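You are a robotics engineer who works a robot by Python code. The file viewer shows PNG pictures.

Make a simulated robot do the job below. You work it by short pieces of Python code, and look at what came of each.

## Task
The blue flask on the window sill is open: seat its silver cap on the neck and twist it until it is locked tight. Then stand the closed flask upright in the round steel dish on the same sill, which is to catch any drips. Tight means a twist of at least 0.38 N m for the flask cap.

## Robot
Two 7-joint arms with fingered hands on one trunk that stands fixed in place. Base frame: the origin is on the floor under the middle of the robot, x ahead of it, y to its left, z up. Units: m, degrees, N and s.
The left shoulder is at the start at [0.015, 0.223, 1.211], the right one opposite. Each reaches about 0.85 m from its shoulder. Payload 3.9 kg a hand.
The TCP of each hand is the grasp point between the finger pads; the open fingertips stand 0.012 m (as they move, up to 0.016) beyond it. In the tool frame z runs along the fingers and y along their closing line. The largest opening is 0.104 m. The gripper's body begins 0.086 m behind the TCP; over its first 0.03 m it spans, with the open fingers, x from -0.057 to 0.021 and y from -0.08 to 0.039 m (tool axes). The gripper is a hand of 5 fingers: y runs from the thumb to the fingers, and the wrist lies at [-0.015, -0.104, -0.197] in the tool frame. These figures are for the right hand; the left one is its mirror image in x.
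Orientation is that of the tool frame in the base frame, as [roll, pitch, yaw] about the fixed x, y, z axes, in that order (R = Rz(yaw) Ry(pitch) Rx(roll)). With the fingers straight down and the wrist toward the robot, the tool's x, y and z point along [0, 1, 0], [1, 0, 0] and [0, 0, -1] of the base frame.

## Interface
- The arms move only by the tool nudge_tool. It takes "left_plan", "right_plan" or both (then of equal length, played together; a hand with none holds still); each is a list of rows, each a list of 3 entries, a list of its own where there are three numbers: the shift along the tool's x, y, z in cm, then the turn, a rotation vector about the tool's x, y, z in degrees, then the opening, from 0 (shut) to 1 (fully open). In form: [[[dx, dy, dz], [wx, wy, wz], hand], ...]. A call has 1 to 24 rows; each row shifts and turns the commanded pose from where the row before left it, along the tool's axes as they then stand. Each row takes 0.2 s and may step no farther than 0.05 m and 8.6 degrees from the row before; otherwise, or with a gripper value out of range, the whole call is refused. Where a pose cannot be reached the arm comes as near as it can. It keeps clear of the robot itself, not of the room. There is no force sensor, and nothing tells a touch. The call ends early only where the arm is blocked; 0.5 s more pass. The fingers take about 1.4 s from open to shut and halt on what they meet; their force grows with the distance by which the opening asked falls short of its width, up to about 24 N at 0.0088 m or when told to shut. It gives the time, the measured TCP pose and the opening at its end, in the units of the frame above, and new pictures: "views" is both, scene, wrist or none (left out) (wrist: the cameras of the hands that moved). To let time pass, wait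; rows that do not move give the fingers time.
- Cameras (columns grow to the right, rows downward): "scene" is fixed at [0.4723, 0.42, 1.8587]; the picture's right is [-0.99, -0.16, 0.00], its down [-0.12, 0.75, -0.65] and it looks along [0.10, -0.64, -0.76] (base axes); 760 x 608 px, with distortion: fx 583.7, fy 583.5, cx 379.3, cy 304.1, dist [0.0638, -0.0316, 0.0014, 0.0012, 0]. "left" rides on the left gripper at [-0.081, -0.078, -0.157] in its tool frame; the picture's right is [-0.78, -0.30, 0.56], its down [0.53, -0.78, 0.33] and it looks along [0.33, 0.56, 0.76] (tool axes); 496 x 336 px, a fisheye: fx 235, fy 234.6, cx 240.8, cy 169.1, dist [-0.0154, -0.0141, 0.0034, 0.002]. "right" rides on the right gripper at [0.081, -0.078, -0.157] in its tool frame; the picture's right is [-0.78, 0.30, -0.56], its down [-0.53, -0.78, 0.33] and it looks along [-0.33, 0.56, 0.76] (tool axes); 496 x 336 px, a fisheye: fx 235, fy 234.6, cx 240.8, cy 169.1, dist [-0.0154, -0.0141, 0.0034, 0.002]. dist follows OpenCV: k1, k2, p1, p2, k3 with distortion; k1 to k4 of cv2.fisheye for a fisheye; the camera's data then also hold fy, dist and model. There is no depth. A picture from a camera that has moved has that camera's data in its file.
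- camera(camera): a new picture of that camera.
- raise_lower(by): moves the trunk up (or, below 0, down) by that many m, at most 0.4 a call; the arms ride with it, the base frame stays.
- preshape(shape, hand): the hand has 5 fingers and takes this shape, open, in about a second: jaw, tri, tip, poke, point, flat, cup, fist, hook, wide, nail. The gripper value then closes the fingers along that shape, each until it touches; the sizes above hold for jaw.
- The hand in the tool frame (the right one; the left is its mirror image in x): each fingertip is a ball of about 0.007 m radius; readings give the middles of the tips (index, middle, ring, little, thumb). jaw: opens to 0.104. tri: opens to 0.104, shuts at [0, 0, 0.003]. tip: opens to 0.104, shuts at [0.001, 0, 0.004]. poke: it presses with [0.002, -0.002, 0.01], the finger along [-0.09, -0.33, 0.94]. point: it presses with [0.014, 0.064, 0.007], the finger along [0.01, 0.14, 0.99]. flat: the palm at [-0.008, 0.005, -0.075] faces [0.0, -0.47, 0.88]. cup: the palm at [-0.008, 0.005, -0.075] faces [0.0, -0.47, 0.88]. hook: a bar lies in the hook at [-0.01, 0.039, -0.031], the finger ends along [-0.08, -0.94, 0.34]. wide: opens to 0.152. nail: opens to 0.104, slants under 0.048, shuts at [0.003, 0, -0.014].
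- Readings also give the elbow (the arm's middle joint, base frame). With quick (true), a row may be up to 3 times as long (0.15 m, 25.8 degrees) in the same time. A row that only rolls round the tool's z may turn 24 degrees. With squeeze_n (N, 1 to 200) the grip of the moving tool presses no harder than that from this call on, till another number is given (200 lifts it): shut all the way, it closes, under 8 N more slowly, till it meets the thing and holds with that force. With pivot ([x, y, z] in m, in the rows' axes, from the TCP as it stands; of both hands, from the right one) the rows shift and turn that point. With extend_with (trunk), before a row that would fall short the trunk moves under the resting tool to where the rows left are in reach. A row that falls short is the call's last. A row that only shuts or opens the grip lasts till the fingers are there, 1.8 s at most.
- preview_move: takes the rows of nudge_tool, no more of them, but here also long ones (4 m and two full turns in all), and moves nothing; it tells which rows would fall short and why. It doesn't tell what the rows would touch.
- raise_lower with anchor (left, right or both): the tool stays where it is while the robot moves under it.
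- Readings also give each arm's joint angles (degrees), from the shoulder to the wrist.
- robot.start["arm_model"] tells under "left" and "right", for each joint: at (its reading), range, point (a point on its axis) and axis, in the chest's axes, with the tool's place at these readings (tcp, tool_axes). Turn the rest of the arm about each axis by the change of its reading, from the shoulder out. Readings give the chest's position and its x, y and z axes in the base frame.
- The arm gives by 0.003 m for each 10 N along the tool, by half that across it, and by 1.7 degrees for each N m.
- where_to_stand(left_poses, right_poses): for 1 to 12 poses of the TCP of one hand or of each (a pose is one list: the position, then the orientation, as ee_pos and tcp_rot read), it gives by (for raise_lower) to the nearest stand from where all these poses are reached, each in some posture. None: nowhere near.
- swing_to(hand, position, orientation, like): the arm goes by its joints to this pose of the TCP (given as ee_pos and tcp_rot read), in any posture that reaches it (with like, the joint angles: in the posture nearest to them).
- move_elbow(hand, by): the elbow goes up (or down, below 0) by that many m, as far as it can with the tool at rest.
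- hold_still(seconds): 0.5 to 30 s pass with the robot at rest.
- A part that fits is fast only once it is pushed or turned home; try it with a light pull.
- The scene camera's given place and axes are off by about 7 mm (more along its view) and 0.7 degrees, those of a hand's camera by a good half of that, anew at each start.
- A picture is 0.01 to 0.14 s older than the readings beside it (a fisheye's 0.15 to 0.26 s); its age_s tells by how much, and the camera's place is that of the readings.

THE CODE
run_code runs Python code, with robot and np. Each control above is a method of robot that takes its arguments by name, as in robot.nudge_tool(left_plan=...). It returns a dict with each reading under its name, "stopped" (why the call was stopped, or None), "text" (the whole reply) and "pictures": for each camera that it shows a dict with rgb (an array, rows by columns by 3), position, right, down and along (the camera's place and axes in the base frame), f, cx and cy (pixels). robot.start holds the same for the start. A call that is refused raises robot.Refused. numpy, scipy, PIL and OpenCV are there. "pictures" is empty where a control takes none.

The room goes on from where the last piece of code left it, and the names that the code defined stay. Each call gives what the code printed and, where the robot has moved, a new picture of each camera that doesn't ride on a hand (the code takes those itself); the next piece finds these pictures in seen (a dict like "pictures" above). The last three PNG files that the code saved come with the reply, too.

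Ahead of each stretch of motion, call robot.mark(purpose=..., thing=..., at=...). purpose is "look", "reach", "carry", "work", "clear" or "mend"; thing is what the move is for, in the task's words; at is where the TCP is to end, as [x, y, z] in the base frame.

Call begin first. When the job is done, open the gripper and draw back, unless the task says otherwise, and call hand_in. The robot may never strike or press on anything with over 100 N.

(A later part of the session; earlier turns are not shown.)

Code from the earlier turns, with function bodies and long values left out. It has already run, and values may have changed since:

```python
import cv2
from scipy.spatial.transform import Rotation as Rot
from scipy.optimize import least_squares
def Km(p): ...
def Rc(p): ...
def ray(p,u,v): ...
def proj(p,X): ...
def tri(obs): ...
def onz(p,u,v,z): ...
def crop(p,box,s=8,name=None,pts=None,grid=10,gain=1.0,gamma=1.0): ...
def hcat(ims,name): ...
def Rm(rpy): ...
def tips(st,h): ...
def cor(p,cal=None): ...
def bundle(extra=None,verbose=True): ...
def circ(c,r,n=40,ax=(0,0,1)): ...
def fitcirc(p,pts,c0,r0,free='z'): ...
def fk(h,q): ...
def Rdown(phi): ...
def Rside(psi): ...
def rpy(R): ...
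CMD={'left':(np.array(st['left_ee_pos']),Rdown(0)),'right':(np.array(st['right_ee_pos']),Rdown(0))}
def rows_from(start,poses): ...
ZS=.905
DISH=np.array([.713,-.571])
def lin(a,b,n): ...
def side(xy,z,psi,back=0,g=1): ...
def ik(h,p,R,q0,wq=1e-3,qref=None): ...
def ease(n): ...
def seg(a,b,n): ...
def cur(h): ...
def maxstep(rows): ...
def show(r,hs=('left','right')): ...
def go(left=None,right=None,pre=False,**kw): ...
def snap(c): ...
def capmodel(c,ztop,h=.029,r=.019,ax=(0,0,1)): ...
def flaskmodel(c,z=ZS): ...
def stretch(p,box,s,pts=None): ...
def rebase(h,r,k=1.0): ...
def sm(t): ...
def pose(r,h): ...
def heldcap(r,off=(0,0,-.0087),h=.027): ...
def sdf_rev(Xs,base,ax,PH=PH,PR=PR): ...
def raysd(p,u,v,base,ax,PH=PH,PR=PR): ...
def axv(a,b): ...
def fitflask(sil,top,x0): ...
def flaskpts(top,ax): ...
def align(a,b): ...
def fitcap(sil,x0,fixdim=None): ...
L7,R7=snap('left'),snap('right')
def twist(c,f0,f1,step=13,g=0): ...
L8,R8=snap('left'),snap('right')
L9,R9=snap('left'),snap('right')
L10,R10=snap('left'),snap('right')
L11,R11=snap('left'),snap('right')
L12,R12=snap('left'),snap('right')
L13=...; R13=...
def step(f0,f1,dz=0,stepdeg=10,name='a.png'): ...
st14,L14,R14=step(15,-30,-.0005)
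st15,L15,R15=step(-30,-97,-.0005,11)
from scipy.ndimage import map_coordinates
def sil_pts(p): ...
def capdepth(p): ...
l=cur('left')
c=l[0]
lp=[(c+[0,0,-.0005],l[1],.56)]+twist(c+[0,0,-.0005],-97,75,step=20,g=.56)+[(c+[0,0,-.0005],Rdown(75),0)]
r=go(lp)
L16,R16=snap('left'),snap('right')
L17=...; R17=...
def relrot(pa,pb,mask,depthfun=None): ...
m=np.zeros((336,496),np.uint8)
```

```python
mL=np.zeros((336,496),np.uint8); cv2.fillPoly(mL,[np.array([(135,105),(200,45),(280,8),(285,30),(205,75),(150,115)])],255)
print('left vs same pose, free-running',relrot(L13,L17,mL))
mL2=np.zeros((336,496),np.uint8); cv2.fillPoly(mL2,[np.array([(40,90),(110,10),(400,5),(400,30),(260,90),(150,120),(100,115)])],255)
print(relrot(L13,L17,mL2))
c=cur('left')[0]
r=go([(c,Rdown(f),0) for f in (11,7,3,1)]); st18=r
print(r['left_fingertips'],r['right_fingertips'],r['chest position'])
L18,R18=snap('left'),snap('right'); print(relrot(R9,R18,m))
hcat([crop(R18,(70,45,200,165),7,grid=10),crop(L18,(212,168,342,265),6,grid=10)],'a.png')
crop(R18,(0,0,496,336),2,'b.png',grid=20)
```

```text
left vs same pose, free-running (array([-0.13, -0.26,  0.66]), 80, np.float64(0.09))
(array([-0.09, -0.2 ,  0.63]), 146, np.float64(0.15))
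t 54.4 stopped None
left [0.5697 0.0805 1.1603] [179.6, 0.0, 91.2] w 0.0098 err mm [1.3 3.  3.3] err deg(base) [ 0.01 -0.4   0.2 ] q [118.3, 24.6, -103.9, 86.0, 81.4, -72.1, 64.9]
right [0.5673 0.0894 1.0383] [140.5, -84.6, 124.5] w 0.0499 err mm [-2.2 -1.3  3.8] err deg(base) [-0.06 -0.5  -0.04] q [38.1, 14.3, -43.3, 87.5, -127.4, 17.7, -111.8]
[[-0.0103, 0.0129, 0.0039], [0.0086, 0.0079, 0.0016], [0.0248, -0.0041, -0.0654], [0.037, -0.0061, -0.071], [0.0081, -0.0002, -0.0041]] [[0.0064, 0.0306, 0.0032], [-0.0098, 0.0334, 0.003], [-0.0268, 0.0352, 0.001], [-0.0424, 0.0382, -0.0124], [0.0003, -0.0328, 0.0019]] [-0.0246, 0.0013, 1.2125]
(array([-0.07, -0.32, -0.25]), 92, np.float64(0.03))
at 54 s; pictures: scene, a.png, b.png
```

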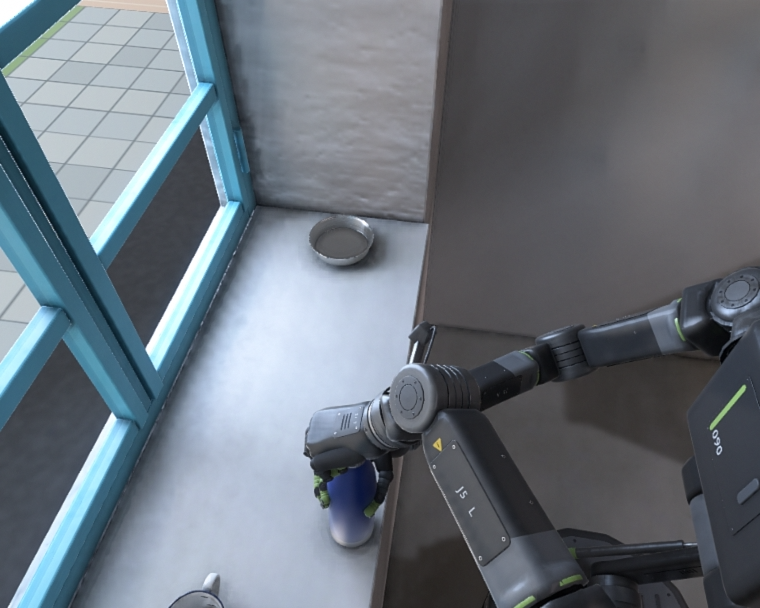

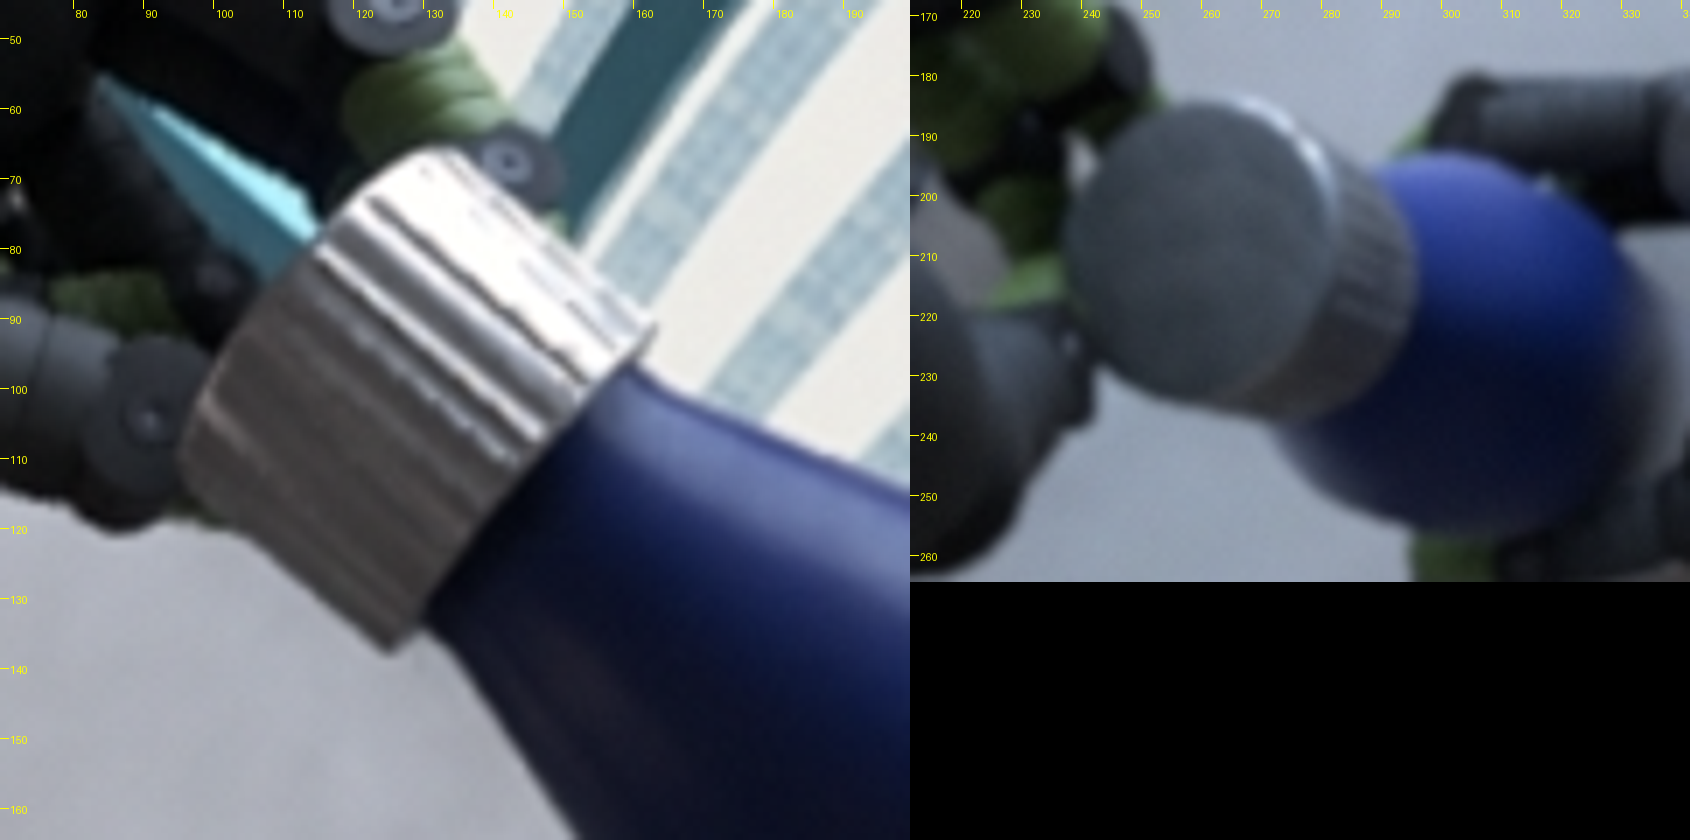

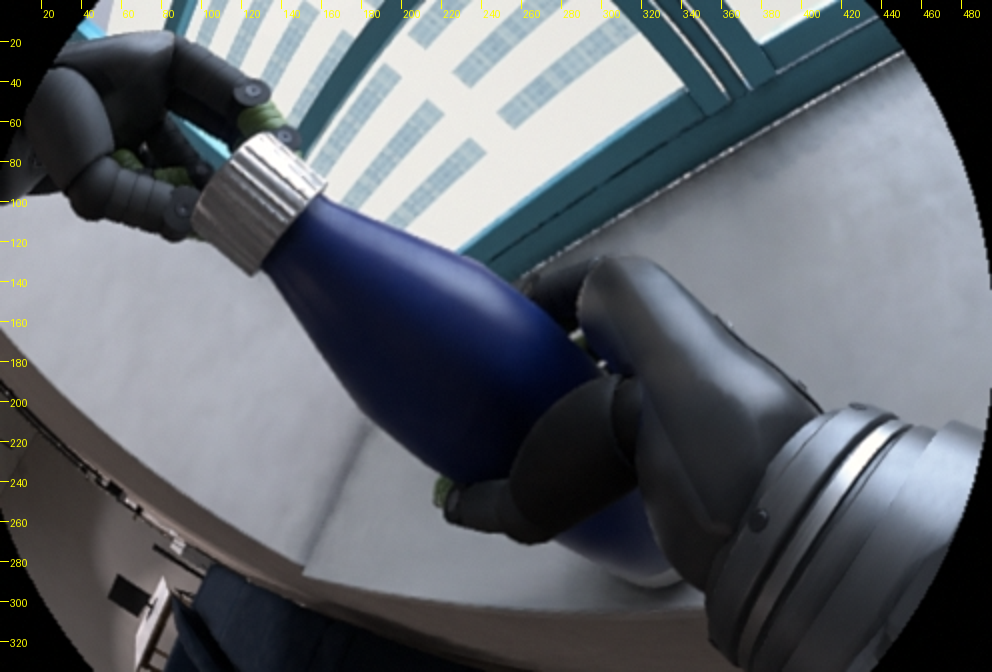

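```python
l=cur('left')
robot.mark(purpose='mend',thing='silver cap: free the fingers that rolled off it',at=l[0].tolist())
r=go([(l[0],l[1],.62)]); st19=r
print(r['left_fingertips'],r['right_fingertips'],r['chest position'])
S19,L19,R19=snap('scene'),snap('left'),snap('right'); print(relrot(R9,R19,m))
hcat([crop(R19,(80,50,200,165),7,grid=10),crop(L19,(222,168,352,265),6,grid=10)],'a.png')
hcat([crop(R19,(150,90,350,310),4,grid=10,gamma=.75),crop(S19,(300,430,395,565),6)],'b.png')
```

```text
t 56.6 stopped None
left [0.5687 0.0785 1.1572] [-179.9, 0.1, 91.2] w 0.0635 err mm [0.3 1.  0.2] err deg(base) [-0.1  0.1  0.2] q [118.2, 24.5, -103.9, 86.3, 81.6, -72.3, 65.3]
right [0.5684 0.0909 1.0358] [147.4, -84.5, 117.8] w 0.0502 err mm [-1.1  0.2  1.3] err deg(base) [-0.49  0.01  0.13] q [38.6, 14.2, -43.7, 86.9, -126.9, 18.0, -111.9]
[[-0.0091, 0.0389, 0.0043], [0.0088, 0.0404, 0.0043], [0.0253, -0.0064, -0.0557], [0.0361, -0.0078, -0.0624], [0.0, -0.0406, 0.0033]] [[0.0061, 0.0332, 0.0027], [-0.0105, 0.0332, 0.0049], [-0.0274, 0.0346, 0.0], [-0.0424, 0.0382, -0.0124], [0.0017, -0.0311, 0.0021]] [-0.0227, 0.0007, 1.2128]
(array([-0.47, -0.03,  0.  ]), 92, np.float64(0.03))
at 57 s; pictures: scene, a.png, b.png
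```

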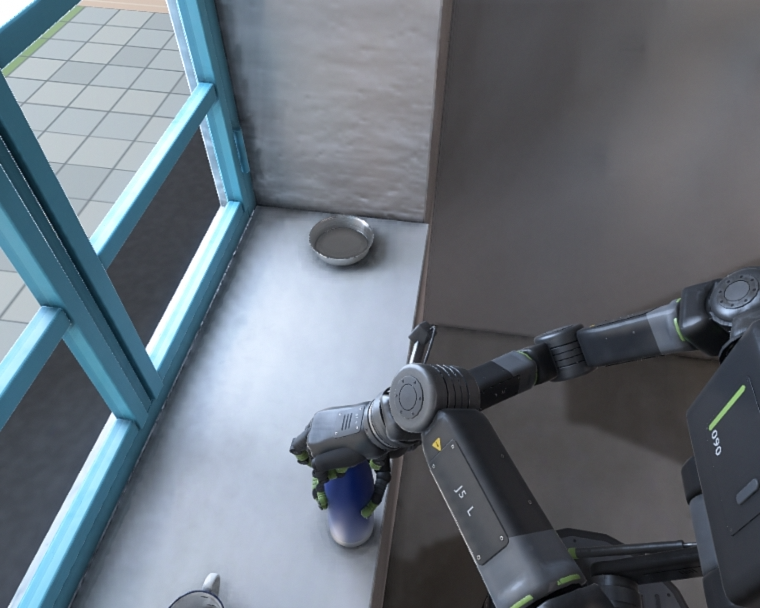

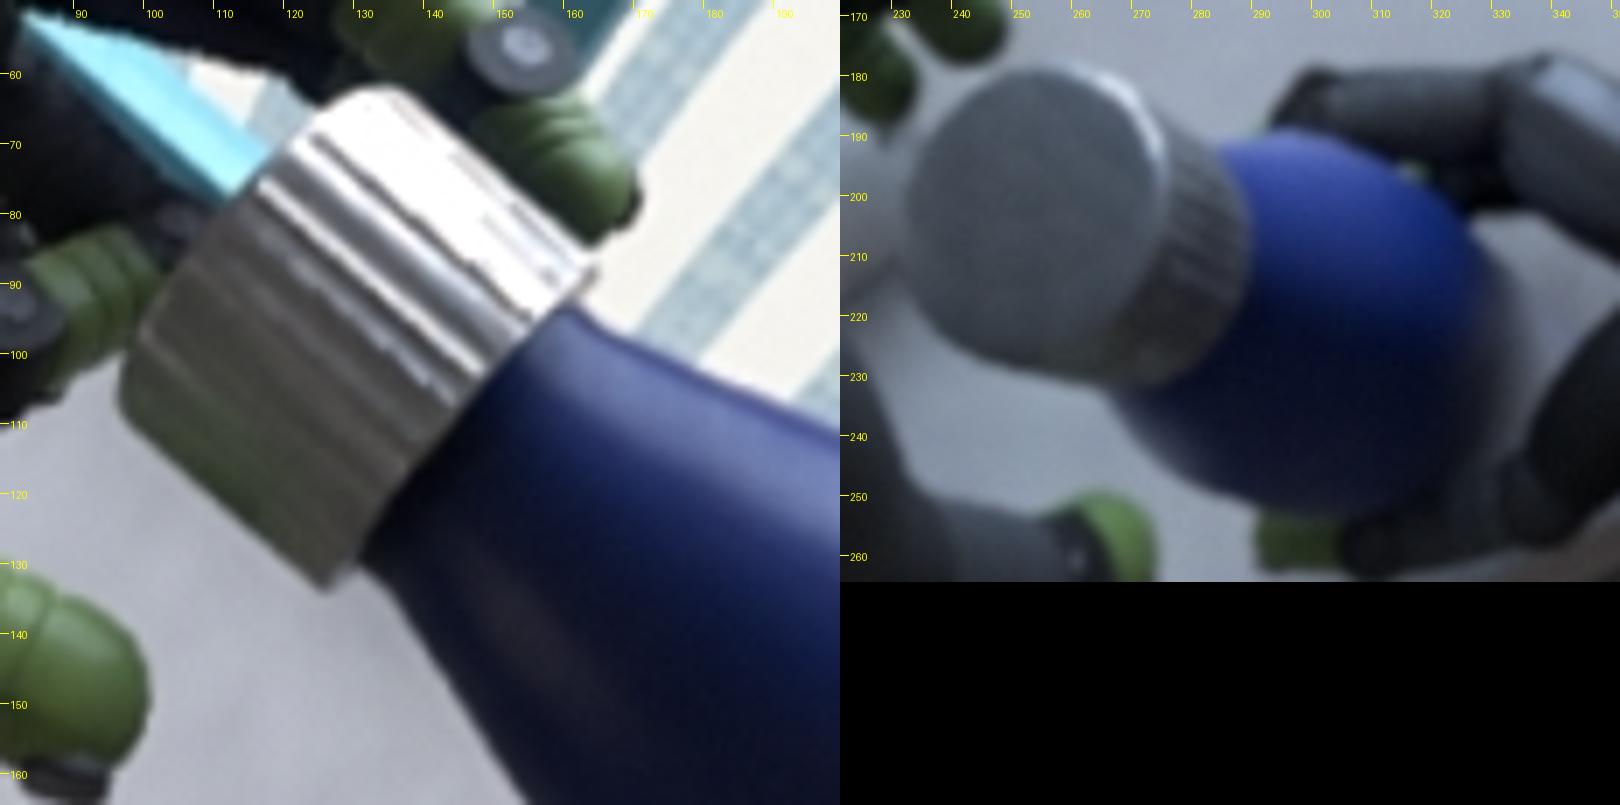

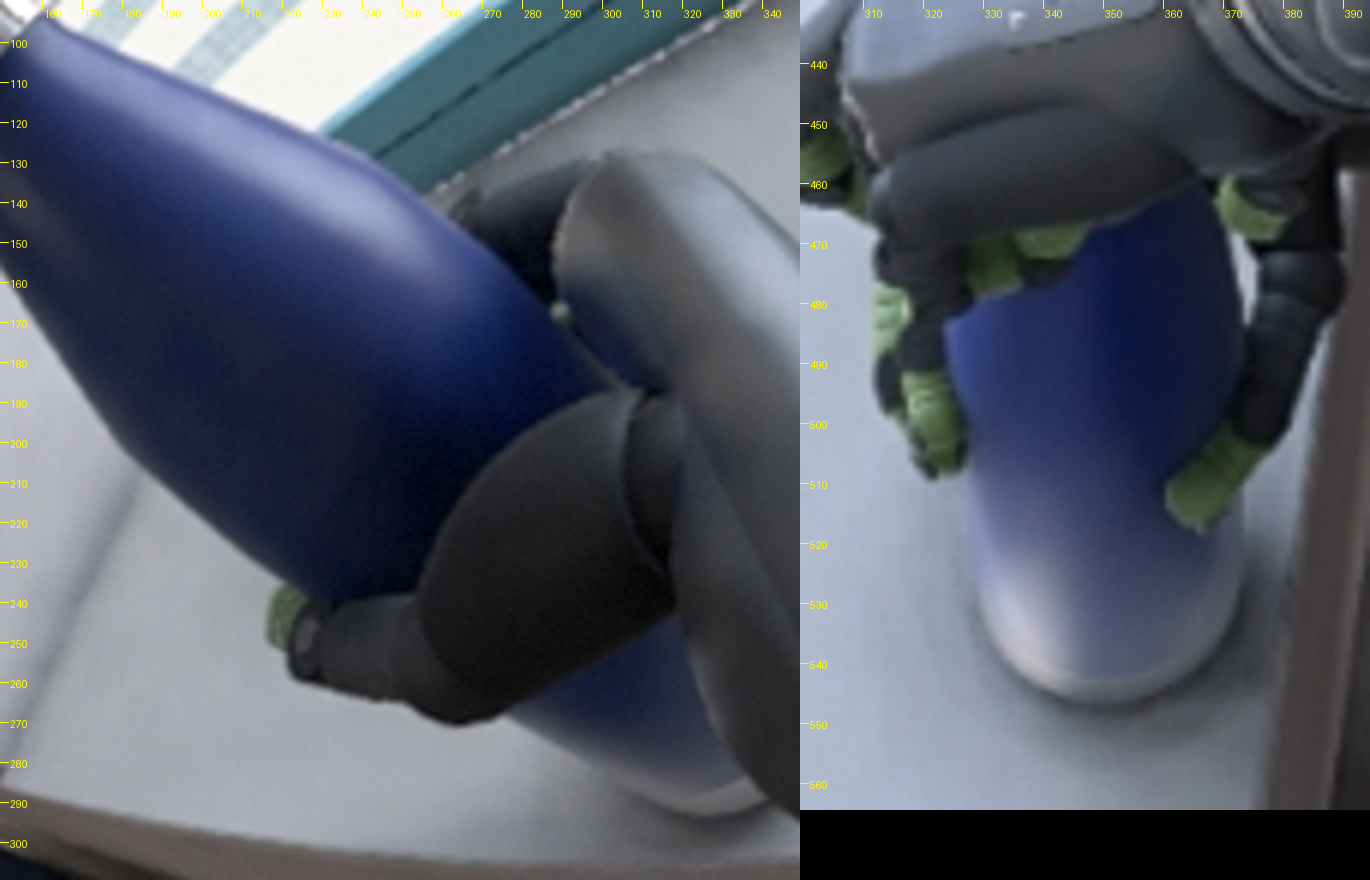

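```python
xc19=fitcap([(R19,[(134,61.5),(141,64.5),(150,73),(160,83),(165,88.5),(126,134.3),(118,128),(108,119.5),(98.5,111),(96.3,105),(99,96),(105,86),(113,77),(124,66)]),
 (L19,[(232.3,203),(236,191),(245,181),(257,177.5),(267,180),(277,185.5),(286,194),(290,207),(288,221),(280,229.5),(271,232),(260,230.5),(246,227.5),(236,217)])],[569,66,1138,0,0,19.4,29.5])
sil=[(R19,[(131,130.5),(135.5,134),(145,149.5),(154,163),(165,180),(179,200),(195,215),(215,232),(166,96),(180,102.5),(198,110.5),(228,122),(255,138),(270,152),(288,169),(278,269),(292,278),(306,287),(326,293),(338,291)]),
(L19,[(296,188.6),(306,190.5),(320,199),(272,240),(284,249),(298,253.3)]),
(S19,[(324,487),(327,512),(329,528),(333,539),(341,545),(350,546.7),(361,544),(370,536),(373,525),(373.5,490),(372,475)])]
top19,ax19=fitflask(sil,[],[569,66,1155,0,0])
p,R=pose(st19,'left'); cc=xc19[:3]/1000+[0,0,.015]; print('cap mid in left tool',R.T@(cc-p))
p,R=pose(st19,'right'); print('flask axis at grip in right tool',R.T@(top19-ax19*.12-p), R.T@ax19)
```

```text
cap bottom [ 568.    64.9 1142. ] tilt [-2.56 -5.65] r,h [19.6 28.2] res [-0.7 -0.3 -0.4 -0.8 -0.   0.5  0.8  0.9  0.8 -0.2 -0.1  0.2 -0.1  0.   0.1  0.6  1.1  0.7 -0.   0.9  0.5 -0.4  0.4  0.3 -0.6 -1.2 -0.4 -1.   0.8  0.6]
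top [ 567.2   63.5 1155.3] tilt toward +x,+y [-0.27 -1.89] base [568.4  71.7 905.4] res [ 0.4  0.3  1.1  0.4  0.  -0.8 -1.   1.1 -0.7  0.1 -0.7 -0.5 -1.  -0.6 -0.1 -0.2  0.7  1.9 -0.6 -0.9  1.1  0.9  1.1 -2.9 -2.9 -0.8  0.4  0.3  0.2  0.3 -0.1
 -0.3 -0.1  0.7  0.8  0.7 -0.8]
cap mid in left tool [-0.0136 -0.001   0.0002]
flask axis at grip in right tool [-0.0024  0.0013 -0.0233] [ 0.9923  0.0496 -0.1138]
at 57 s; pictures: none, as the robot has not moved
```

```python
base19=top19-ax19*.25; Q=align(ax19,np.array([0,0,1.])); p,R=pose(st19,'right')
off=np.array([-.001,0,.0013])      # usual gap between reading and command
pn=np.r_[base19[:2],ZS]+Q@(p-base19)-off-[0,0,.0005]; Rn=Q@R
dtop=np.r_[base19[:2]-top19[:2],0]
l=cur('left'); cn=l[0]+l[1]@np.array([-.0136-.0025,-.0015,0])+dtop
print(pn,CMD['right'][0],cn,l[0])
robot.mark(purpose='mend',thing='silver cap: regrip it centred to check that it is tight',at=cn.tolist())
rp=seg(cur('right'),(pn,Rn,0),3); lp=seg(l,(cn,l[1],.56),3)
r=go(lp,rp); st20=r
L20,R20=snap('left'),snap('right')
print(r['left_fingertips'],r['right_fingertips'])
hcat([crop(R20,(80,50,200,165),7,grid=10),crop(L20,(202,168,332,265),6,grid=10)],'a.png')
```

```text
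[0.57   0.0952 1.0329] [0.5695 0.0907 1.0345] [0.5683 0.0696 1.157 ] [0.5684 0.0775 1.157 ]
t 58.3 stopped None
left [0.5678 0.0707 1.1577] [-179.9, 0.1, 91.2] w 0.0575 err mm [-0.5  1.1  0.7] err deg(base) [-0.1  0.1  0.2] q [118.0, 23.4, -103.6, 85.7, 81.6, -72.6, 65.8]
right [0.5693 0.0949 1.0349] [158.8, -82.7, 106.5] w 0.0503 err mm [-0.7 -0.3  2. ] err deg(base) [-0.25  0.23  0.03] q [38.8, 13.3, -42.9, 87.1, -129.7, 21.1, -110.9]
[[-0.0098, 0.0364, 0.0036], [0.0088, 0.0361, 0.0045], [0.0253, -0.0064, -0.0557], [0.0361, -0.0078, -0.0624], [-0.0002, -0.0365, 0.0033]] [[0.0061, 0.0332, 0.0027], [-0.0105, 0.0332, 0.0049], [-0.0274, 0.0346, 0.0], [-0.0431, 0.0387, -0.0123], [0.0007, -0.0315, 0.0022]]
at 58 s; pictures: scene, a.png
```

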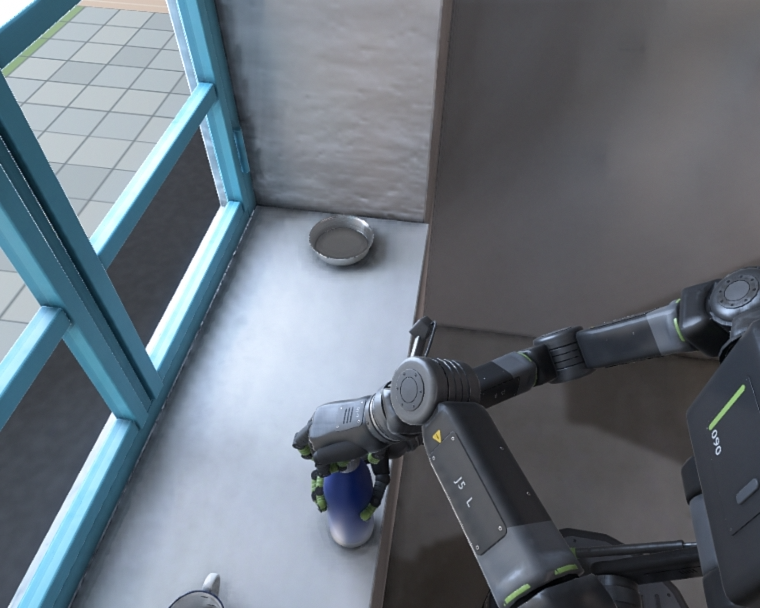

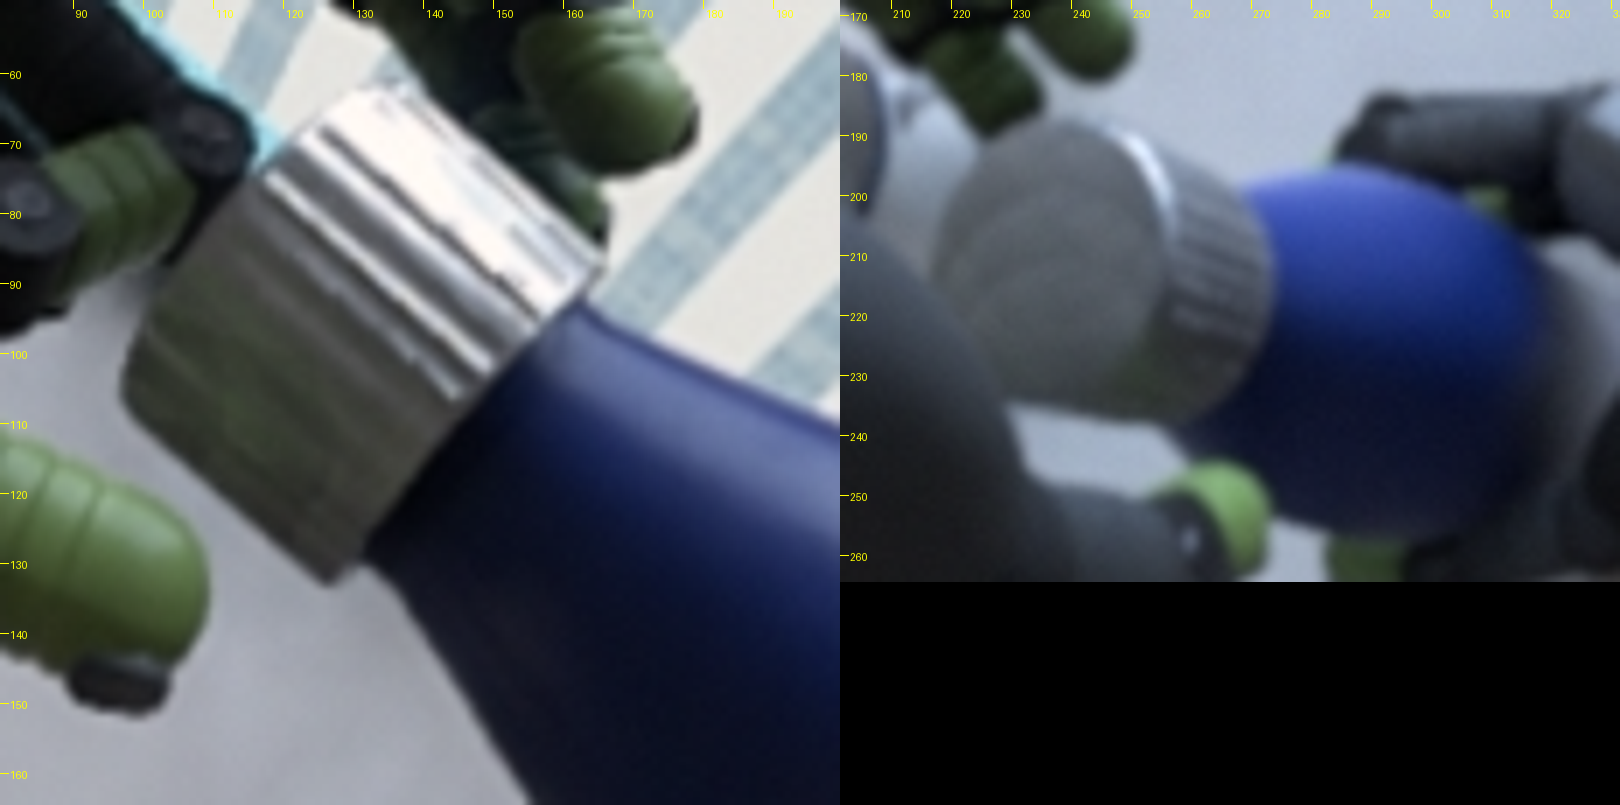

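```python
l=cur('left'); c0=l[0]; piv=c0+Rdown(1)@np.array([0,.019,0])
def tp(th):
    k=min(th,14); cc=piv-Rdown(1-k)@np.array([0,.019,0]); return (cc,Rdown(1-th),0)
robot.mark(purpose='work',thing='twist the silver cap tight',at=tp(14)[0].tolist())
r=go([(c0,l[1],0)]); R21=snap('right'); print('closed',relrot(R20,R21,m),r['left_fingertips'])
hist=[]
for ths in ([4,8,10],[14],[18],[22],[26]):
    r=go([tp(t) for t in ths]); Rx=snap('right'); w=relrot(R20,Rx,m)[0]
    lag=np.degrees(Rot.from_matrix(Rm(r['left_tcp_rot'])@CMD['left'][1].T).as_rotvec())[2]
    ft=np.array(r['left_fingertips']); hist.append((ths[-1],w,lag,ft,Rx,r))
    print('>>',ths[-1],'right rot',w,'torque',round(-w[2]/1.7,2),'left lag',round(lag,2),ft[[0,1,4]].tolist(),r['right_fingertips'])
    if -w[2]/1.7>.56 or ft[4,0]<-.0085 or ft[1,1]<.0165: break
Lx=snap('left')
hcat([crop(Rx,(80,50,200,165),7,grid=10),crop(Lx,(202,168,332,265),6,grid=10)],'a.png')
```

```text
t 60.2 stopped None
left [0.568  0.0707 1.1576] [-179.9, 0.1, 91.2] w 0.0304 err mm [-0.3  1.1  0.6] err deg(base) [-0.1  0.1  0.2] q [118.0, 23.4, -103.6, 85.7, 81.5, -72.6, 65.9]
right [0.5691 0.0948 1.0349] [158.8, -82.7, 106.5] w 0.0507 err mm [-0.9 -0.4  2. ] err deg(base) [-0.25  0.23  0.03] q [38.7, 13.2, -42.7, 87.2, -129.9, 21.2, -110.7]
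closed (array([-0.04, -0.  , -0.03]), 68, np.float64(0.15)) [[-0.0091, 0.0217, 0.0044], [0.0088, 0.0227, 0.0028], [0.0251, -0.0068, -0.0597], [0.0363, -0.0077, -0.0658], [0.0004, -0.0242, 0.0033]]
t 61.4 stopped None
left [0.5677 0.0754 1.1571] [-179.8, 0.1, 81.7] w 0.029 err mm [-0.9  2.5  0.1] err deg(base) [-0.07  0.21  0.7 ] q [116.3, 26.4, -101.4, 86.2, 83.2, -68.7, 54.7]
right [0.5691 0.0953 1.0349] [158.1, -82.6, 107.0] w 0.0506 err mm [-0.9  0.1  2. ] err deg(base) [-0.32  0.12 -0.17] q [38.5, 12.9, -42.4, 87.3, -130.7, 21.5, -110.5]
>> 10 right rot [-0.09 -0.05 -0.19] torque 0.11 left lag 0.7 [[-0.0087, 0.0232, 0.0042], [0.0099, 0.0216, 0.0029], [-0.0055, -0.0236, 0.0028]] [[0.0061, 0.0332, 0.0027], [-0.0111, 0.033, 0.0032], [-0.0274, 0.0346, 0.0], [-0.0427, 0.04, -0.0123], [0.0007, -0.0315, 0.0022]]
t 62.1 stopped None
left [0.5689 0.0769 1.1581] [179.8, 0.2, 77.8] w 0.0284 err mm [0.1 2.7 1.1] err deg(base) [-0.24 -0.15  0.8 ] q [115.6, 27.5, -100.5, 86.3, 84.1, -67.1, 50.0]
right [0.5691 0.0972 1.0352] [158.7, -82.7, 106.1] w 0.0506 err mm [-0.9  2.   2.3] err deg(base) [-0.24  0.22 -0.47] q [38.2, 12.5, -42.0, 87.4, -131.6, 21.8, -110.2]
>> 14 right rot [-0.15 -0.08 -0.4 ] torque 0.24 left lag 0.8 [[-0.0087, 0.0232, 0.0042], [0.0081, 0.0219, 0.0038], [-0.0055, -0.0236, 0.0028]] [[0.0061, 0.0332, 0.0027], [-0.0111, 0.033, 0.0032], [-0.0273, 0.0332, 0.0003], [-0.0427, 0.04, -0.0123], [0.0007, -0.0315, 0.0022]]
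t 62.9 stopped None
left [0.5687 0.0767 1.1579] [179.9, 0.3, 73.9] w 0.0281 err mm [-0.1  2.5  0.9] err deg(base) [-0.32 -0.01  0.9 ] q [114.8, 28.4, -99.4, 86.1, 85.3, -65.8, 45.3]
right [0.5692 0.0967 1.035 ] [159.6, -82.7, 105.3] w 0.0506 err mm [-0.8  1.5  2.1] err deg(base) [-0.27  0.33 -0.38] q [38.1, 12.5, -41.9, 87.4, -131.5, 21.9, -110.1]
>> 18 right rot [-0.1   0.12 -0.54] torque 0.32 left lag 0.9 [[-0.0101, 0.0232, 0.0043], [0.0096, 0.0226, 0.0043], [0.0001, -0.0217, 0.0017]] [[0.0076, 0.033, 0.0032], [-0.0111, 0.033, 0.0032], [-0.0273, 0.0332, 0.0003], [-0.0428, 0.0408, -0.0117], [0.0001, -0.0318, 0.0019]]
t 63.5 stopped None
left [0.5686 0.0771 1.1579] [179.9, 0.4, 70.1] w 0.0281 err mm [-0.2  2.9  0.9] err deg(base) [-0.41  0.05  1.1 ] q [113.9, 29.2, -98.3, 85.7, 86.8, -64.7, 40.3]
right [0.5693 0.0968 1.035 ] [159.6, -82.7, 105.2] w 0.0506 err mm [-0.7  1.6  2.1] err deg(base) [-0.27  0.33 -0.48] q [38.1, 12.4, -41.8, 87.4, -131.7, 21.9, -110.0]
>> 22 right rot [-0.06  0.1  -0.56] torque 0.33 left lag 1.1 [[-0.0086, 0.024, 0.0034], [0.0099, 0.021, 0.0023], [-0.0004, -0.0232, 0.0021]] [[0.0076, 0.033, 0.0032], [-0.011, 0.033, 0.0031], [-0.0273, 0.0332, 0.0003], [-0.0428, 0.0408, -0.0117], [0.0001, -0.0318, 0.0019]]
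t 64.3 stopped None
left [0.5704 0.0781 1.1567] [179.9, 0.1, 65.8] w 0.0275 err mm [ 1.6  3.9 -0.3] err deg(base) [-0.13 -0.05  0.8 ] q [113.9, 29.6, -98.5, 84.6, 89.7, -63.0, 34.1]
right [0.5695 0.0965 1.0339] [158.7, -82.8, 106.1] w 0.0506 err mm [-0.5  1.3  1. ] err deg(base) [-0.15  0.25 -0.47] q [38.2, 12.6, -41.7, 87.7, -131.6, 22.1, -109.9]
>> 26 right rot [ 0.    0.12 -0.57] torque 0.34 left lag 0.8 [[-0.01, 0.0232, 0.0041], [0.0095, 0.0186, 0.0036], [0.007, -0.0207, 0.0006]] [[0.0076, 0.033, 0.0032], [-0.011, 0.033, 0.0031], [-0.0273, 0.0332, 0.0003], [-0.0428, 0.0408, -0.0117], [0.0001, -0.0318, 0.0019]]
at 64 s; pictures: scene, a.png
```

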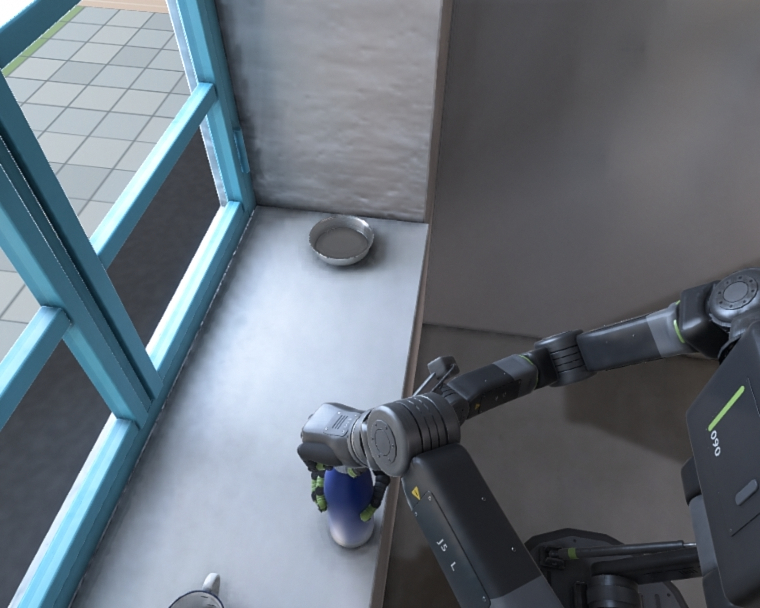

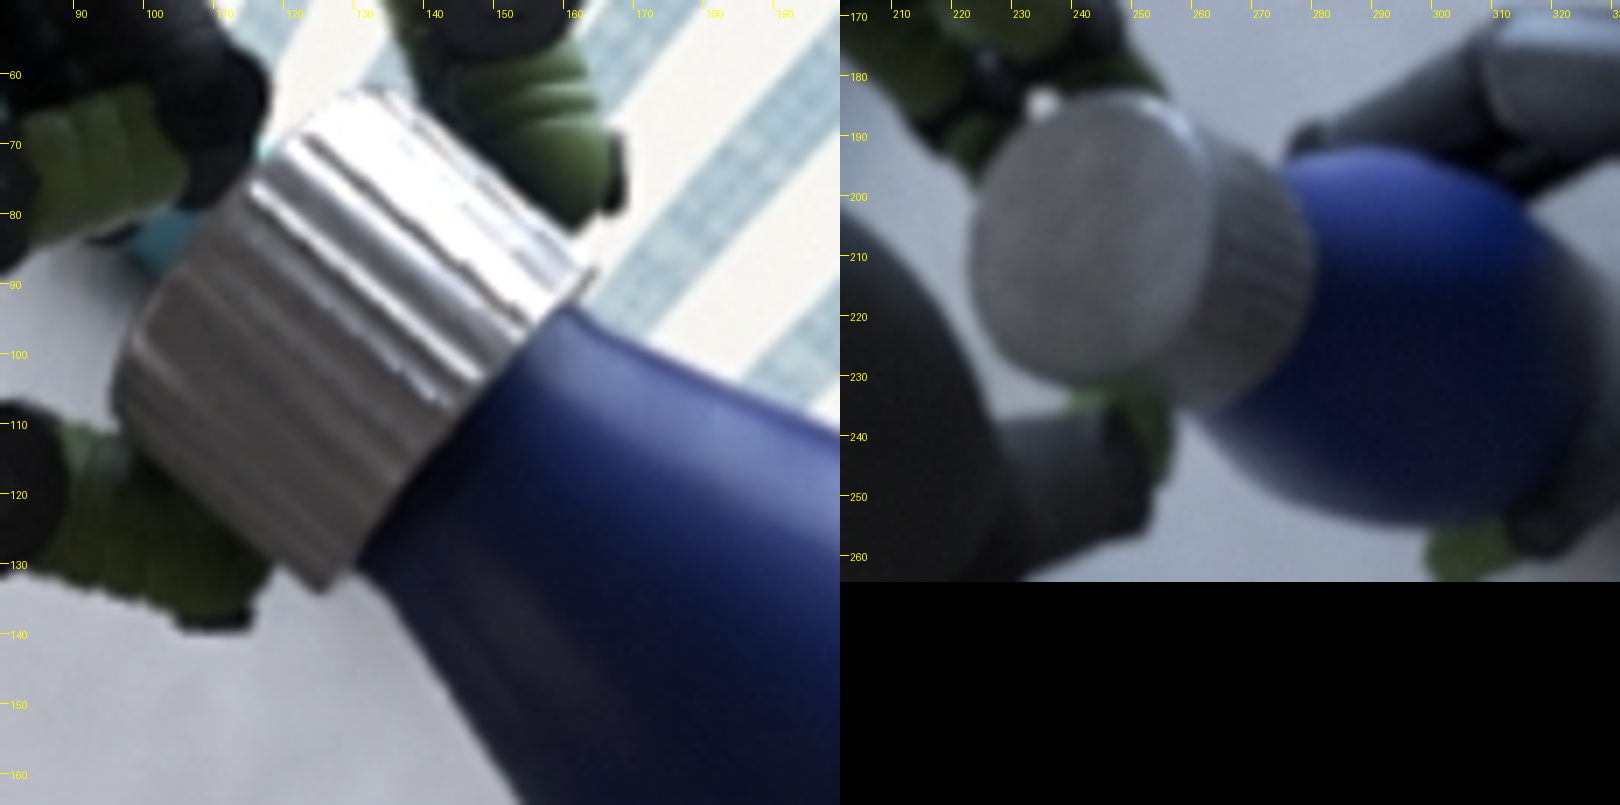

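```python
L26=Lx; R26=Rx; l=cur('left')
robot.mark(purpose='clear',thing='let go of the silver cap',at=l[0].tolist())
r=go([(l[0],l[1],.66)]); st27=r
S27,L27,R27=snap('scene'),snap('left'),snap('right')
print('right',relrot(R20,R27,m),relrot(R27,R26,m))
mL3=np.zeros((336,496),np.uint8); cv2.fillPoly(mL3,[np.array([(30,100),(110,10),(400,5),(400,40),(260,110),(150,120),(100,115)])],255)
print('left',relrot(L27,L26,mL3))
hcat([crop(L26,(0,0,496,336),2,grid=20)],'a.png')
hcat([crop(p,(90,55,175,140),5,grid=0) for p in (R17,R20,hist[3][4],R27)],'b.png')
hcat([crop(R27,(80,50,200,165),7,grid=10),crop(L27,(202,168,332,265),6,grid=10)],'c.png')
print(r['right_fingertips'])
```

```text
t 66.0 stopped None
left [0.5684 0.0783 1.1581] [179.9, 0.3, 65.1] w 0.0676 err mm [-0.4  4.1  1.1] err deg(base) [-0.31  0.04  0.1 ] q [113.9, 29.7, -98.3, 84.6, 90.1, -63.1, 33.4]
right [0.5692 0.0964 1.0337] [160.4, -82.7, 105.0] w 0.0507 err mm [-0.8  1.2  0.8] err deg(base) [-0.3   0.43  0.11] q [38.8, 13.1, -42.5, 87.4, -130.0, 21.7, -110.5]
right (array([-0.  ,  0.22, -0.03]), 68, np.float64(0.14)) (array([-0.04, -0.14, -0.56]), 65, np.float64(0.3))
left (array([-0.02, -0.09,  0.76]), 92, np.float64(0.31))
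[[0.0076, 0.033, 0.0032], [-0.0107, 0.0325, 0.0043], [-0.0276, 0.035, -0.0001], [-0.0434, 0.0441, -0.0136], [-0.0003, -0.0305, 0.0022]]
at 66 s; pictures: scene, a.png, b.png, c.png
```

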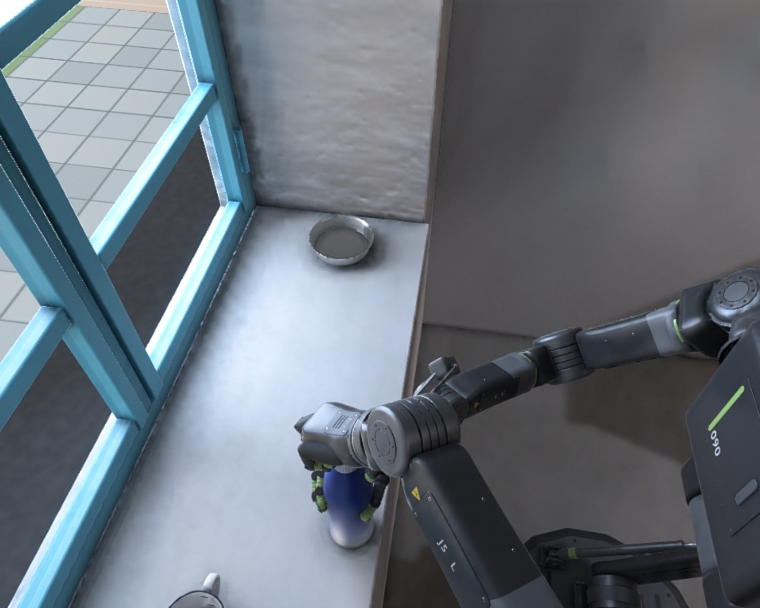

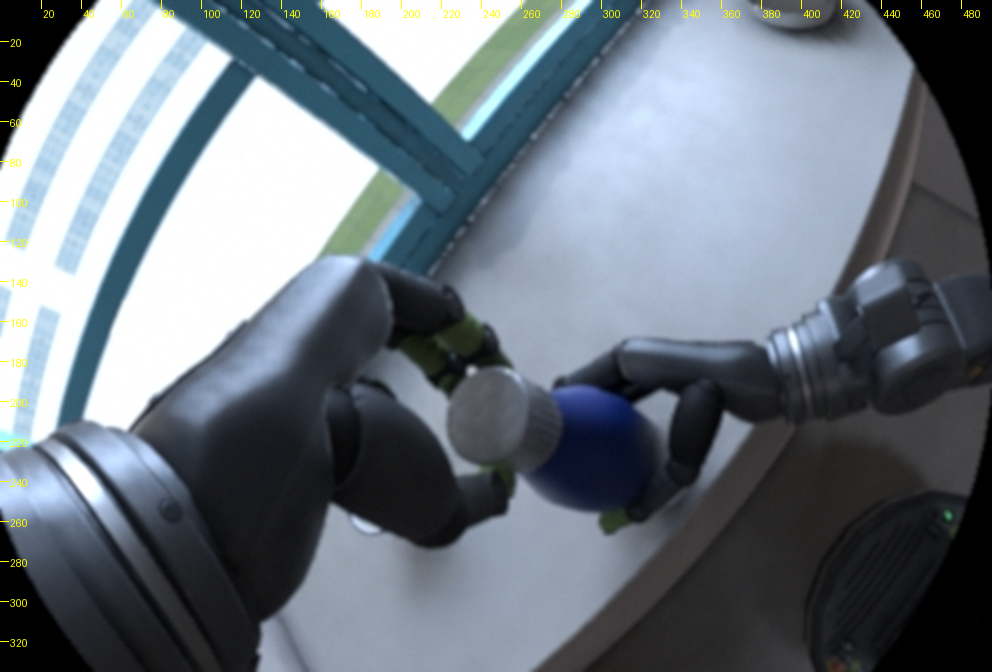

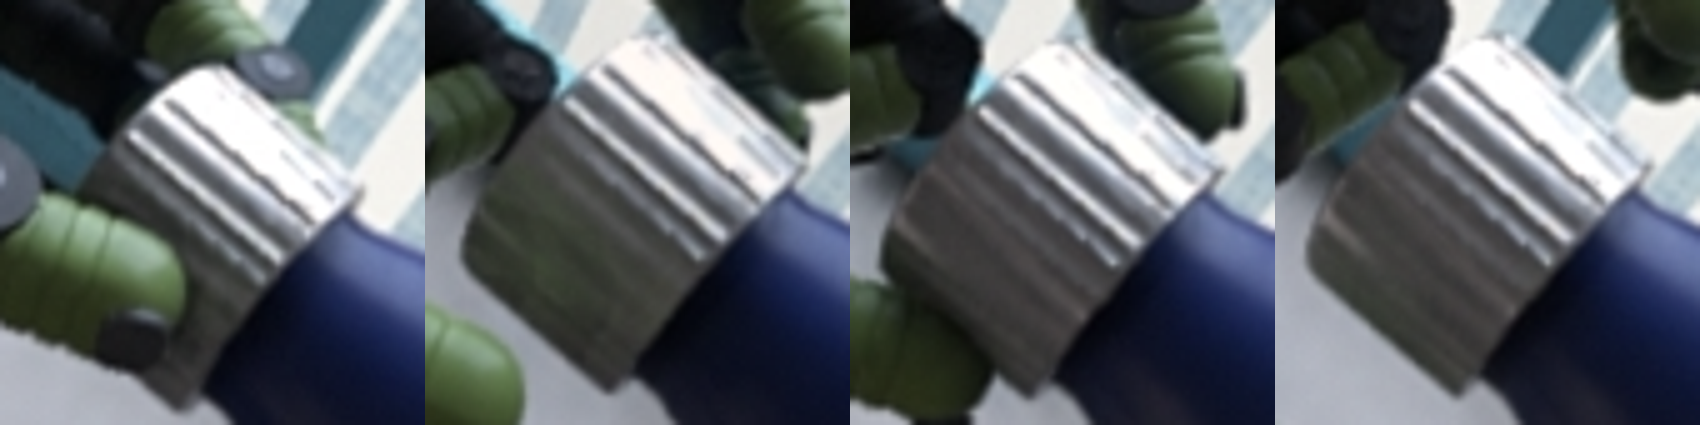

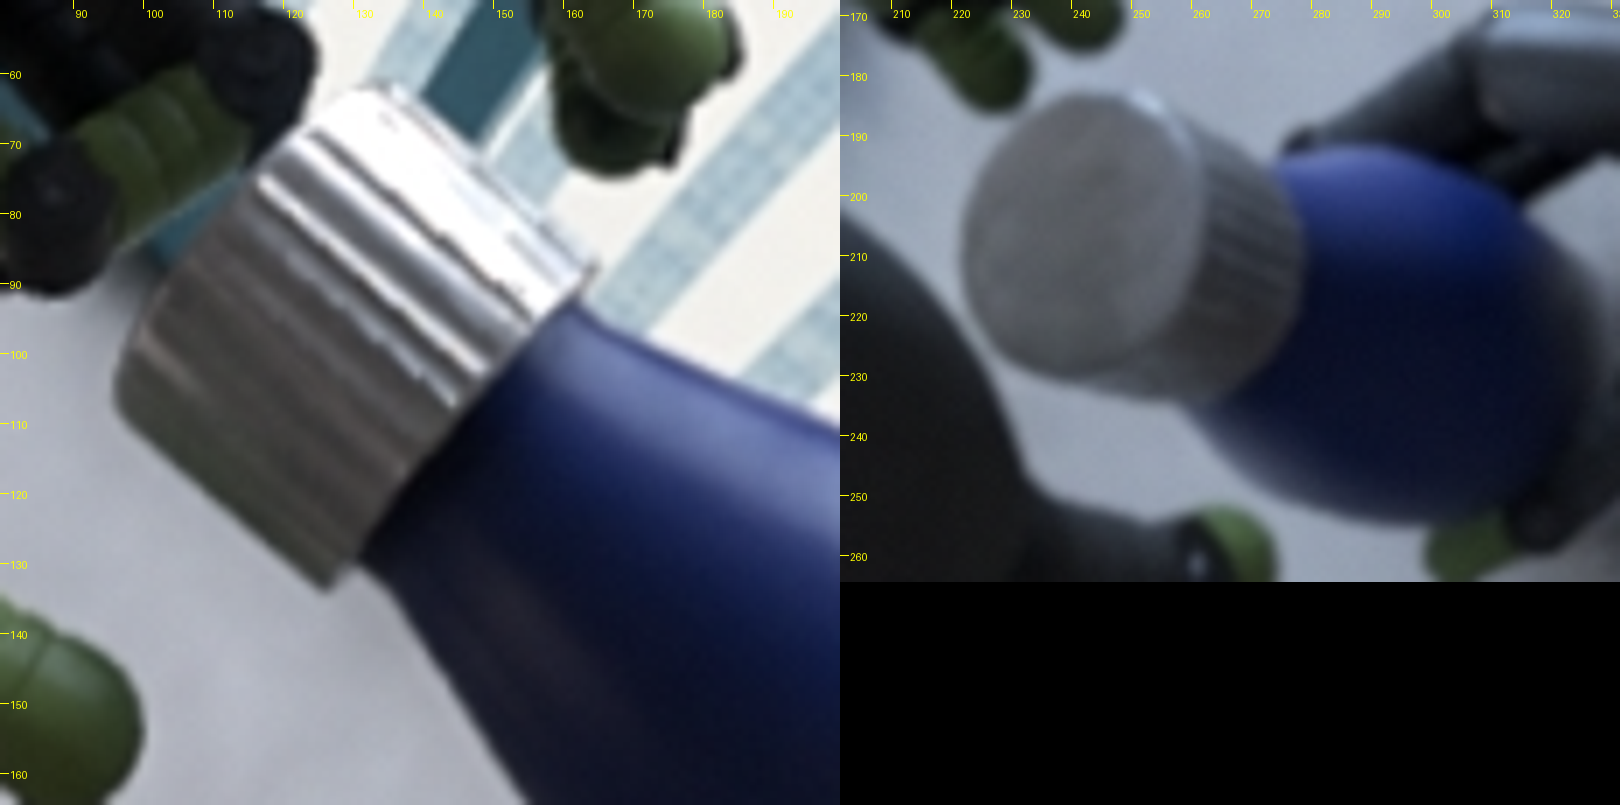

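```python
BASE=np.r_[base19[:2],ZS]; r0=cur('right'); l0=cur('left')
def held(b,dpsi,tilt=np.eye(3),g=0):
    Z=tilt@Rot.from_euler('z',dpsi,degrees=True).as_matrix(); return (np.array(b)+Z@(r0[0]-BASE),Z@r0[1],g)
DPSI=-75; N=24
v=np.array([0,0,0,.15,.4,.7,.9]+[1]*13+[.85,.6,.35,.12]); ss=np.cumsum(v)/v.sum()
lp=[];rp=[]
for i in range(1,N+1):
    s=ss[i-1]; b=np.r_[BASE[:2]+(DISH-BASE[:2])*s,ZS+.052*sm((i-2)/7)]
    rp.append(held(b,DPSI*s))
    u=sm((i-2)/10); lp.append((l0[0]+np.array([-.09*u,.14*u,.12*sm(i/7)]),Rdown(-25+15*u),.66+.34*sm((i-1)/6)))
go(lp,rp,pre=True)
print([(round(a[0][2]-.012,3),round(ZS+.052*sm((i-1)/7)+.265,3)) for i,a in enumerate(lp[:9])])
e=held(np.r_[DISH,ZS+.002],DPSI); go(right=rp[3::2]+[e,(e[0]+[-.11,0,0],e[1],1),(e[0]+[-.22,.05,.04],e[1],1)],pre=True); print(e)
```

```text
{'left_plan': (np.float64(2.99), np.float64(2.22)), 'right_plan': (np.float64(4.04), np.float64(4.39))}
['every row is in reach']
[(np.float64(1.152), np.float64(1.17)), (np.float64(1.169), np.float64(1.17)), (np.float64(1.192), np.float64(1.173)), (np.float64(1.218), np.float64(1.18)), (np.float64(1.241), np.float64(1.19)), (np.float64(1.258), np.float64(1.202)), (np.float64(1.265), np.float64(1.212)), (np.float64(1.265), np.float64(1.219)), (np.float64(1.265), np.float64(1.222))]
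{'right_plan': (np.float64(12.73), np.float64(8.79))}
['every row is in reach']
(array([ 0.7361, -0.5665,  1.0349]), array([[ 0.1032,  0.1806,  0.9781],
       [ 0.0691, -0.9823,  0.1741],
       [ 0.9923,  0.0496, -0.1138]]), 0)
at 66 s; pictures: scene
```

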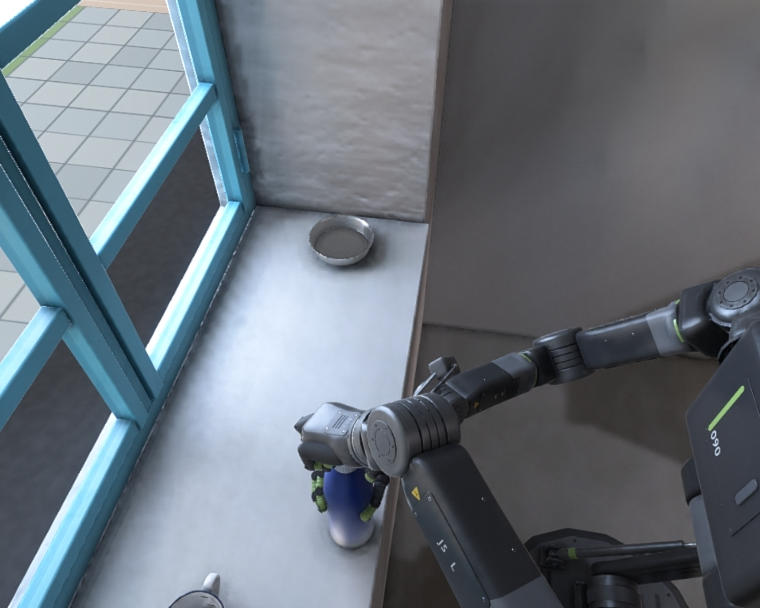

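```python
rp=[]
for i in range(1,N+1):
    s=ss[i-1]; b=np.r_[BASE[:2]+(DISH-BASE[:2])*s,ZS+.06*sm((i-2)/7)]
    rp.append(held(b,DPSI*s))
robot.mark(purpose='carry',thing='closed blue flask to the steel dish',at=rp[-1][0].tolist())
r=go(lp,rp); st28=r
print(r['right_fingertips'],r['chest position'])
S28,L28,R28=snap('scene'),snap('left'),snap('right')
b=np.r_[DISH,ZS+.06]
pts=np.vstack([flaskpts(b+[0,0,.25],np.array([0,0,1.])),circ(np.r_[DISH,.935],.075,60),circ(np.r_[DISH,.908],.063,60)])
hcat([crop(S28,(285,85,405,280),5),crop(S28,(285,85,405,280),5,pts=proj(cor(S28),pts))],'a.png')
crop(R28,(60,30,440,336),4,'b.png',pts=proj(cor(R28),pts),gamma=.8)
crop(L28,(0,0,496,336),2,'c.png',grid=20)
```

```text
t 71.5 stopped None
left [0.4787 0.215  1.2771] [-179.6, 0.1, 80.3] w 0.0982 err mm [-0.1  0.8  0.1] err deg(base) [-0.03  0.41  0.3 ] q [131.4, 49.2, -95.5, 96.9, 96.3, -82.8, 39.5]
right [ 0.7361 -0.5662  1.0918] [155.6, -82.9, 34.8] w 0.051 err mm [ 0.   0.3 -1.1] err deg(base) [-0.07 -0.09  0.15] q [60.1, 10.7, 48.3, 50.8, -162.9, 22.0, -148.2]
[[0.0058, 0.0319, 0.0025], [-0.0113, 0.0332, 0.0031], [-0.0271, 0.0337, 0.0], [-0.0429, 0.0424, -0.0124], [-0.0003, -0.0305, 0.0022]] [-0.0244, -0.0012, 1.2094]
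at 71 s; pictures: scene, a.png, b.png, c.png
```

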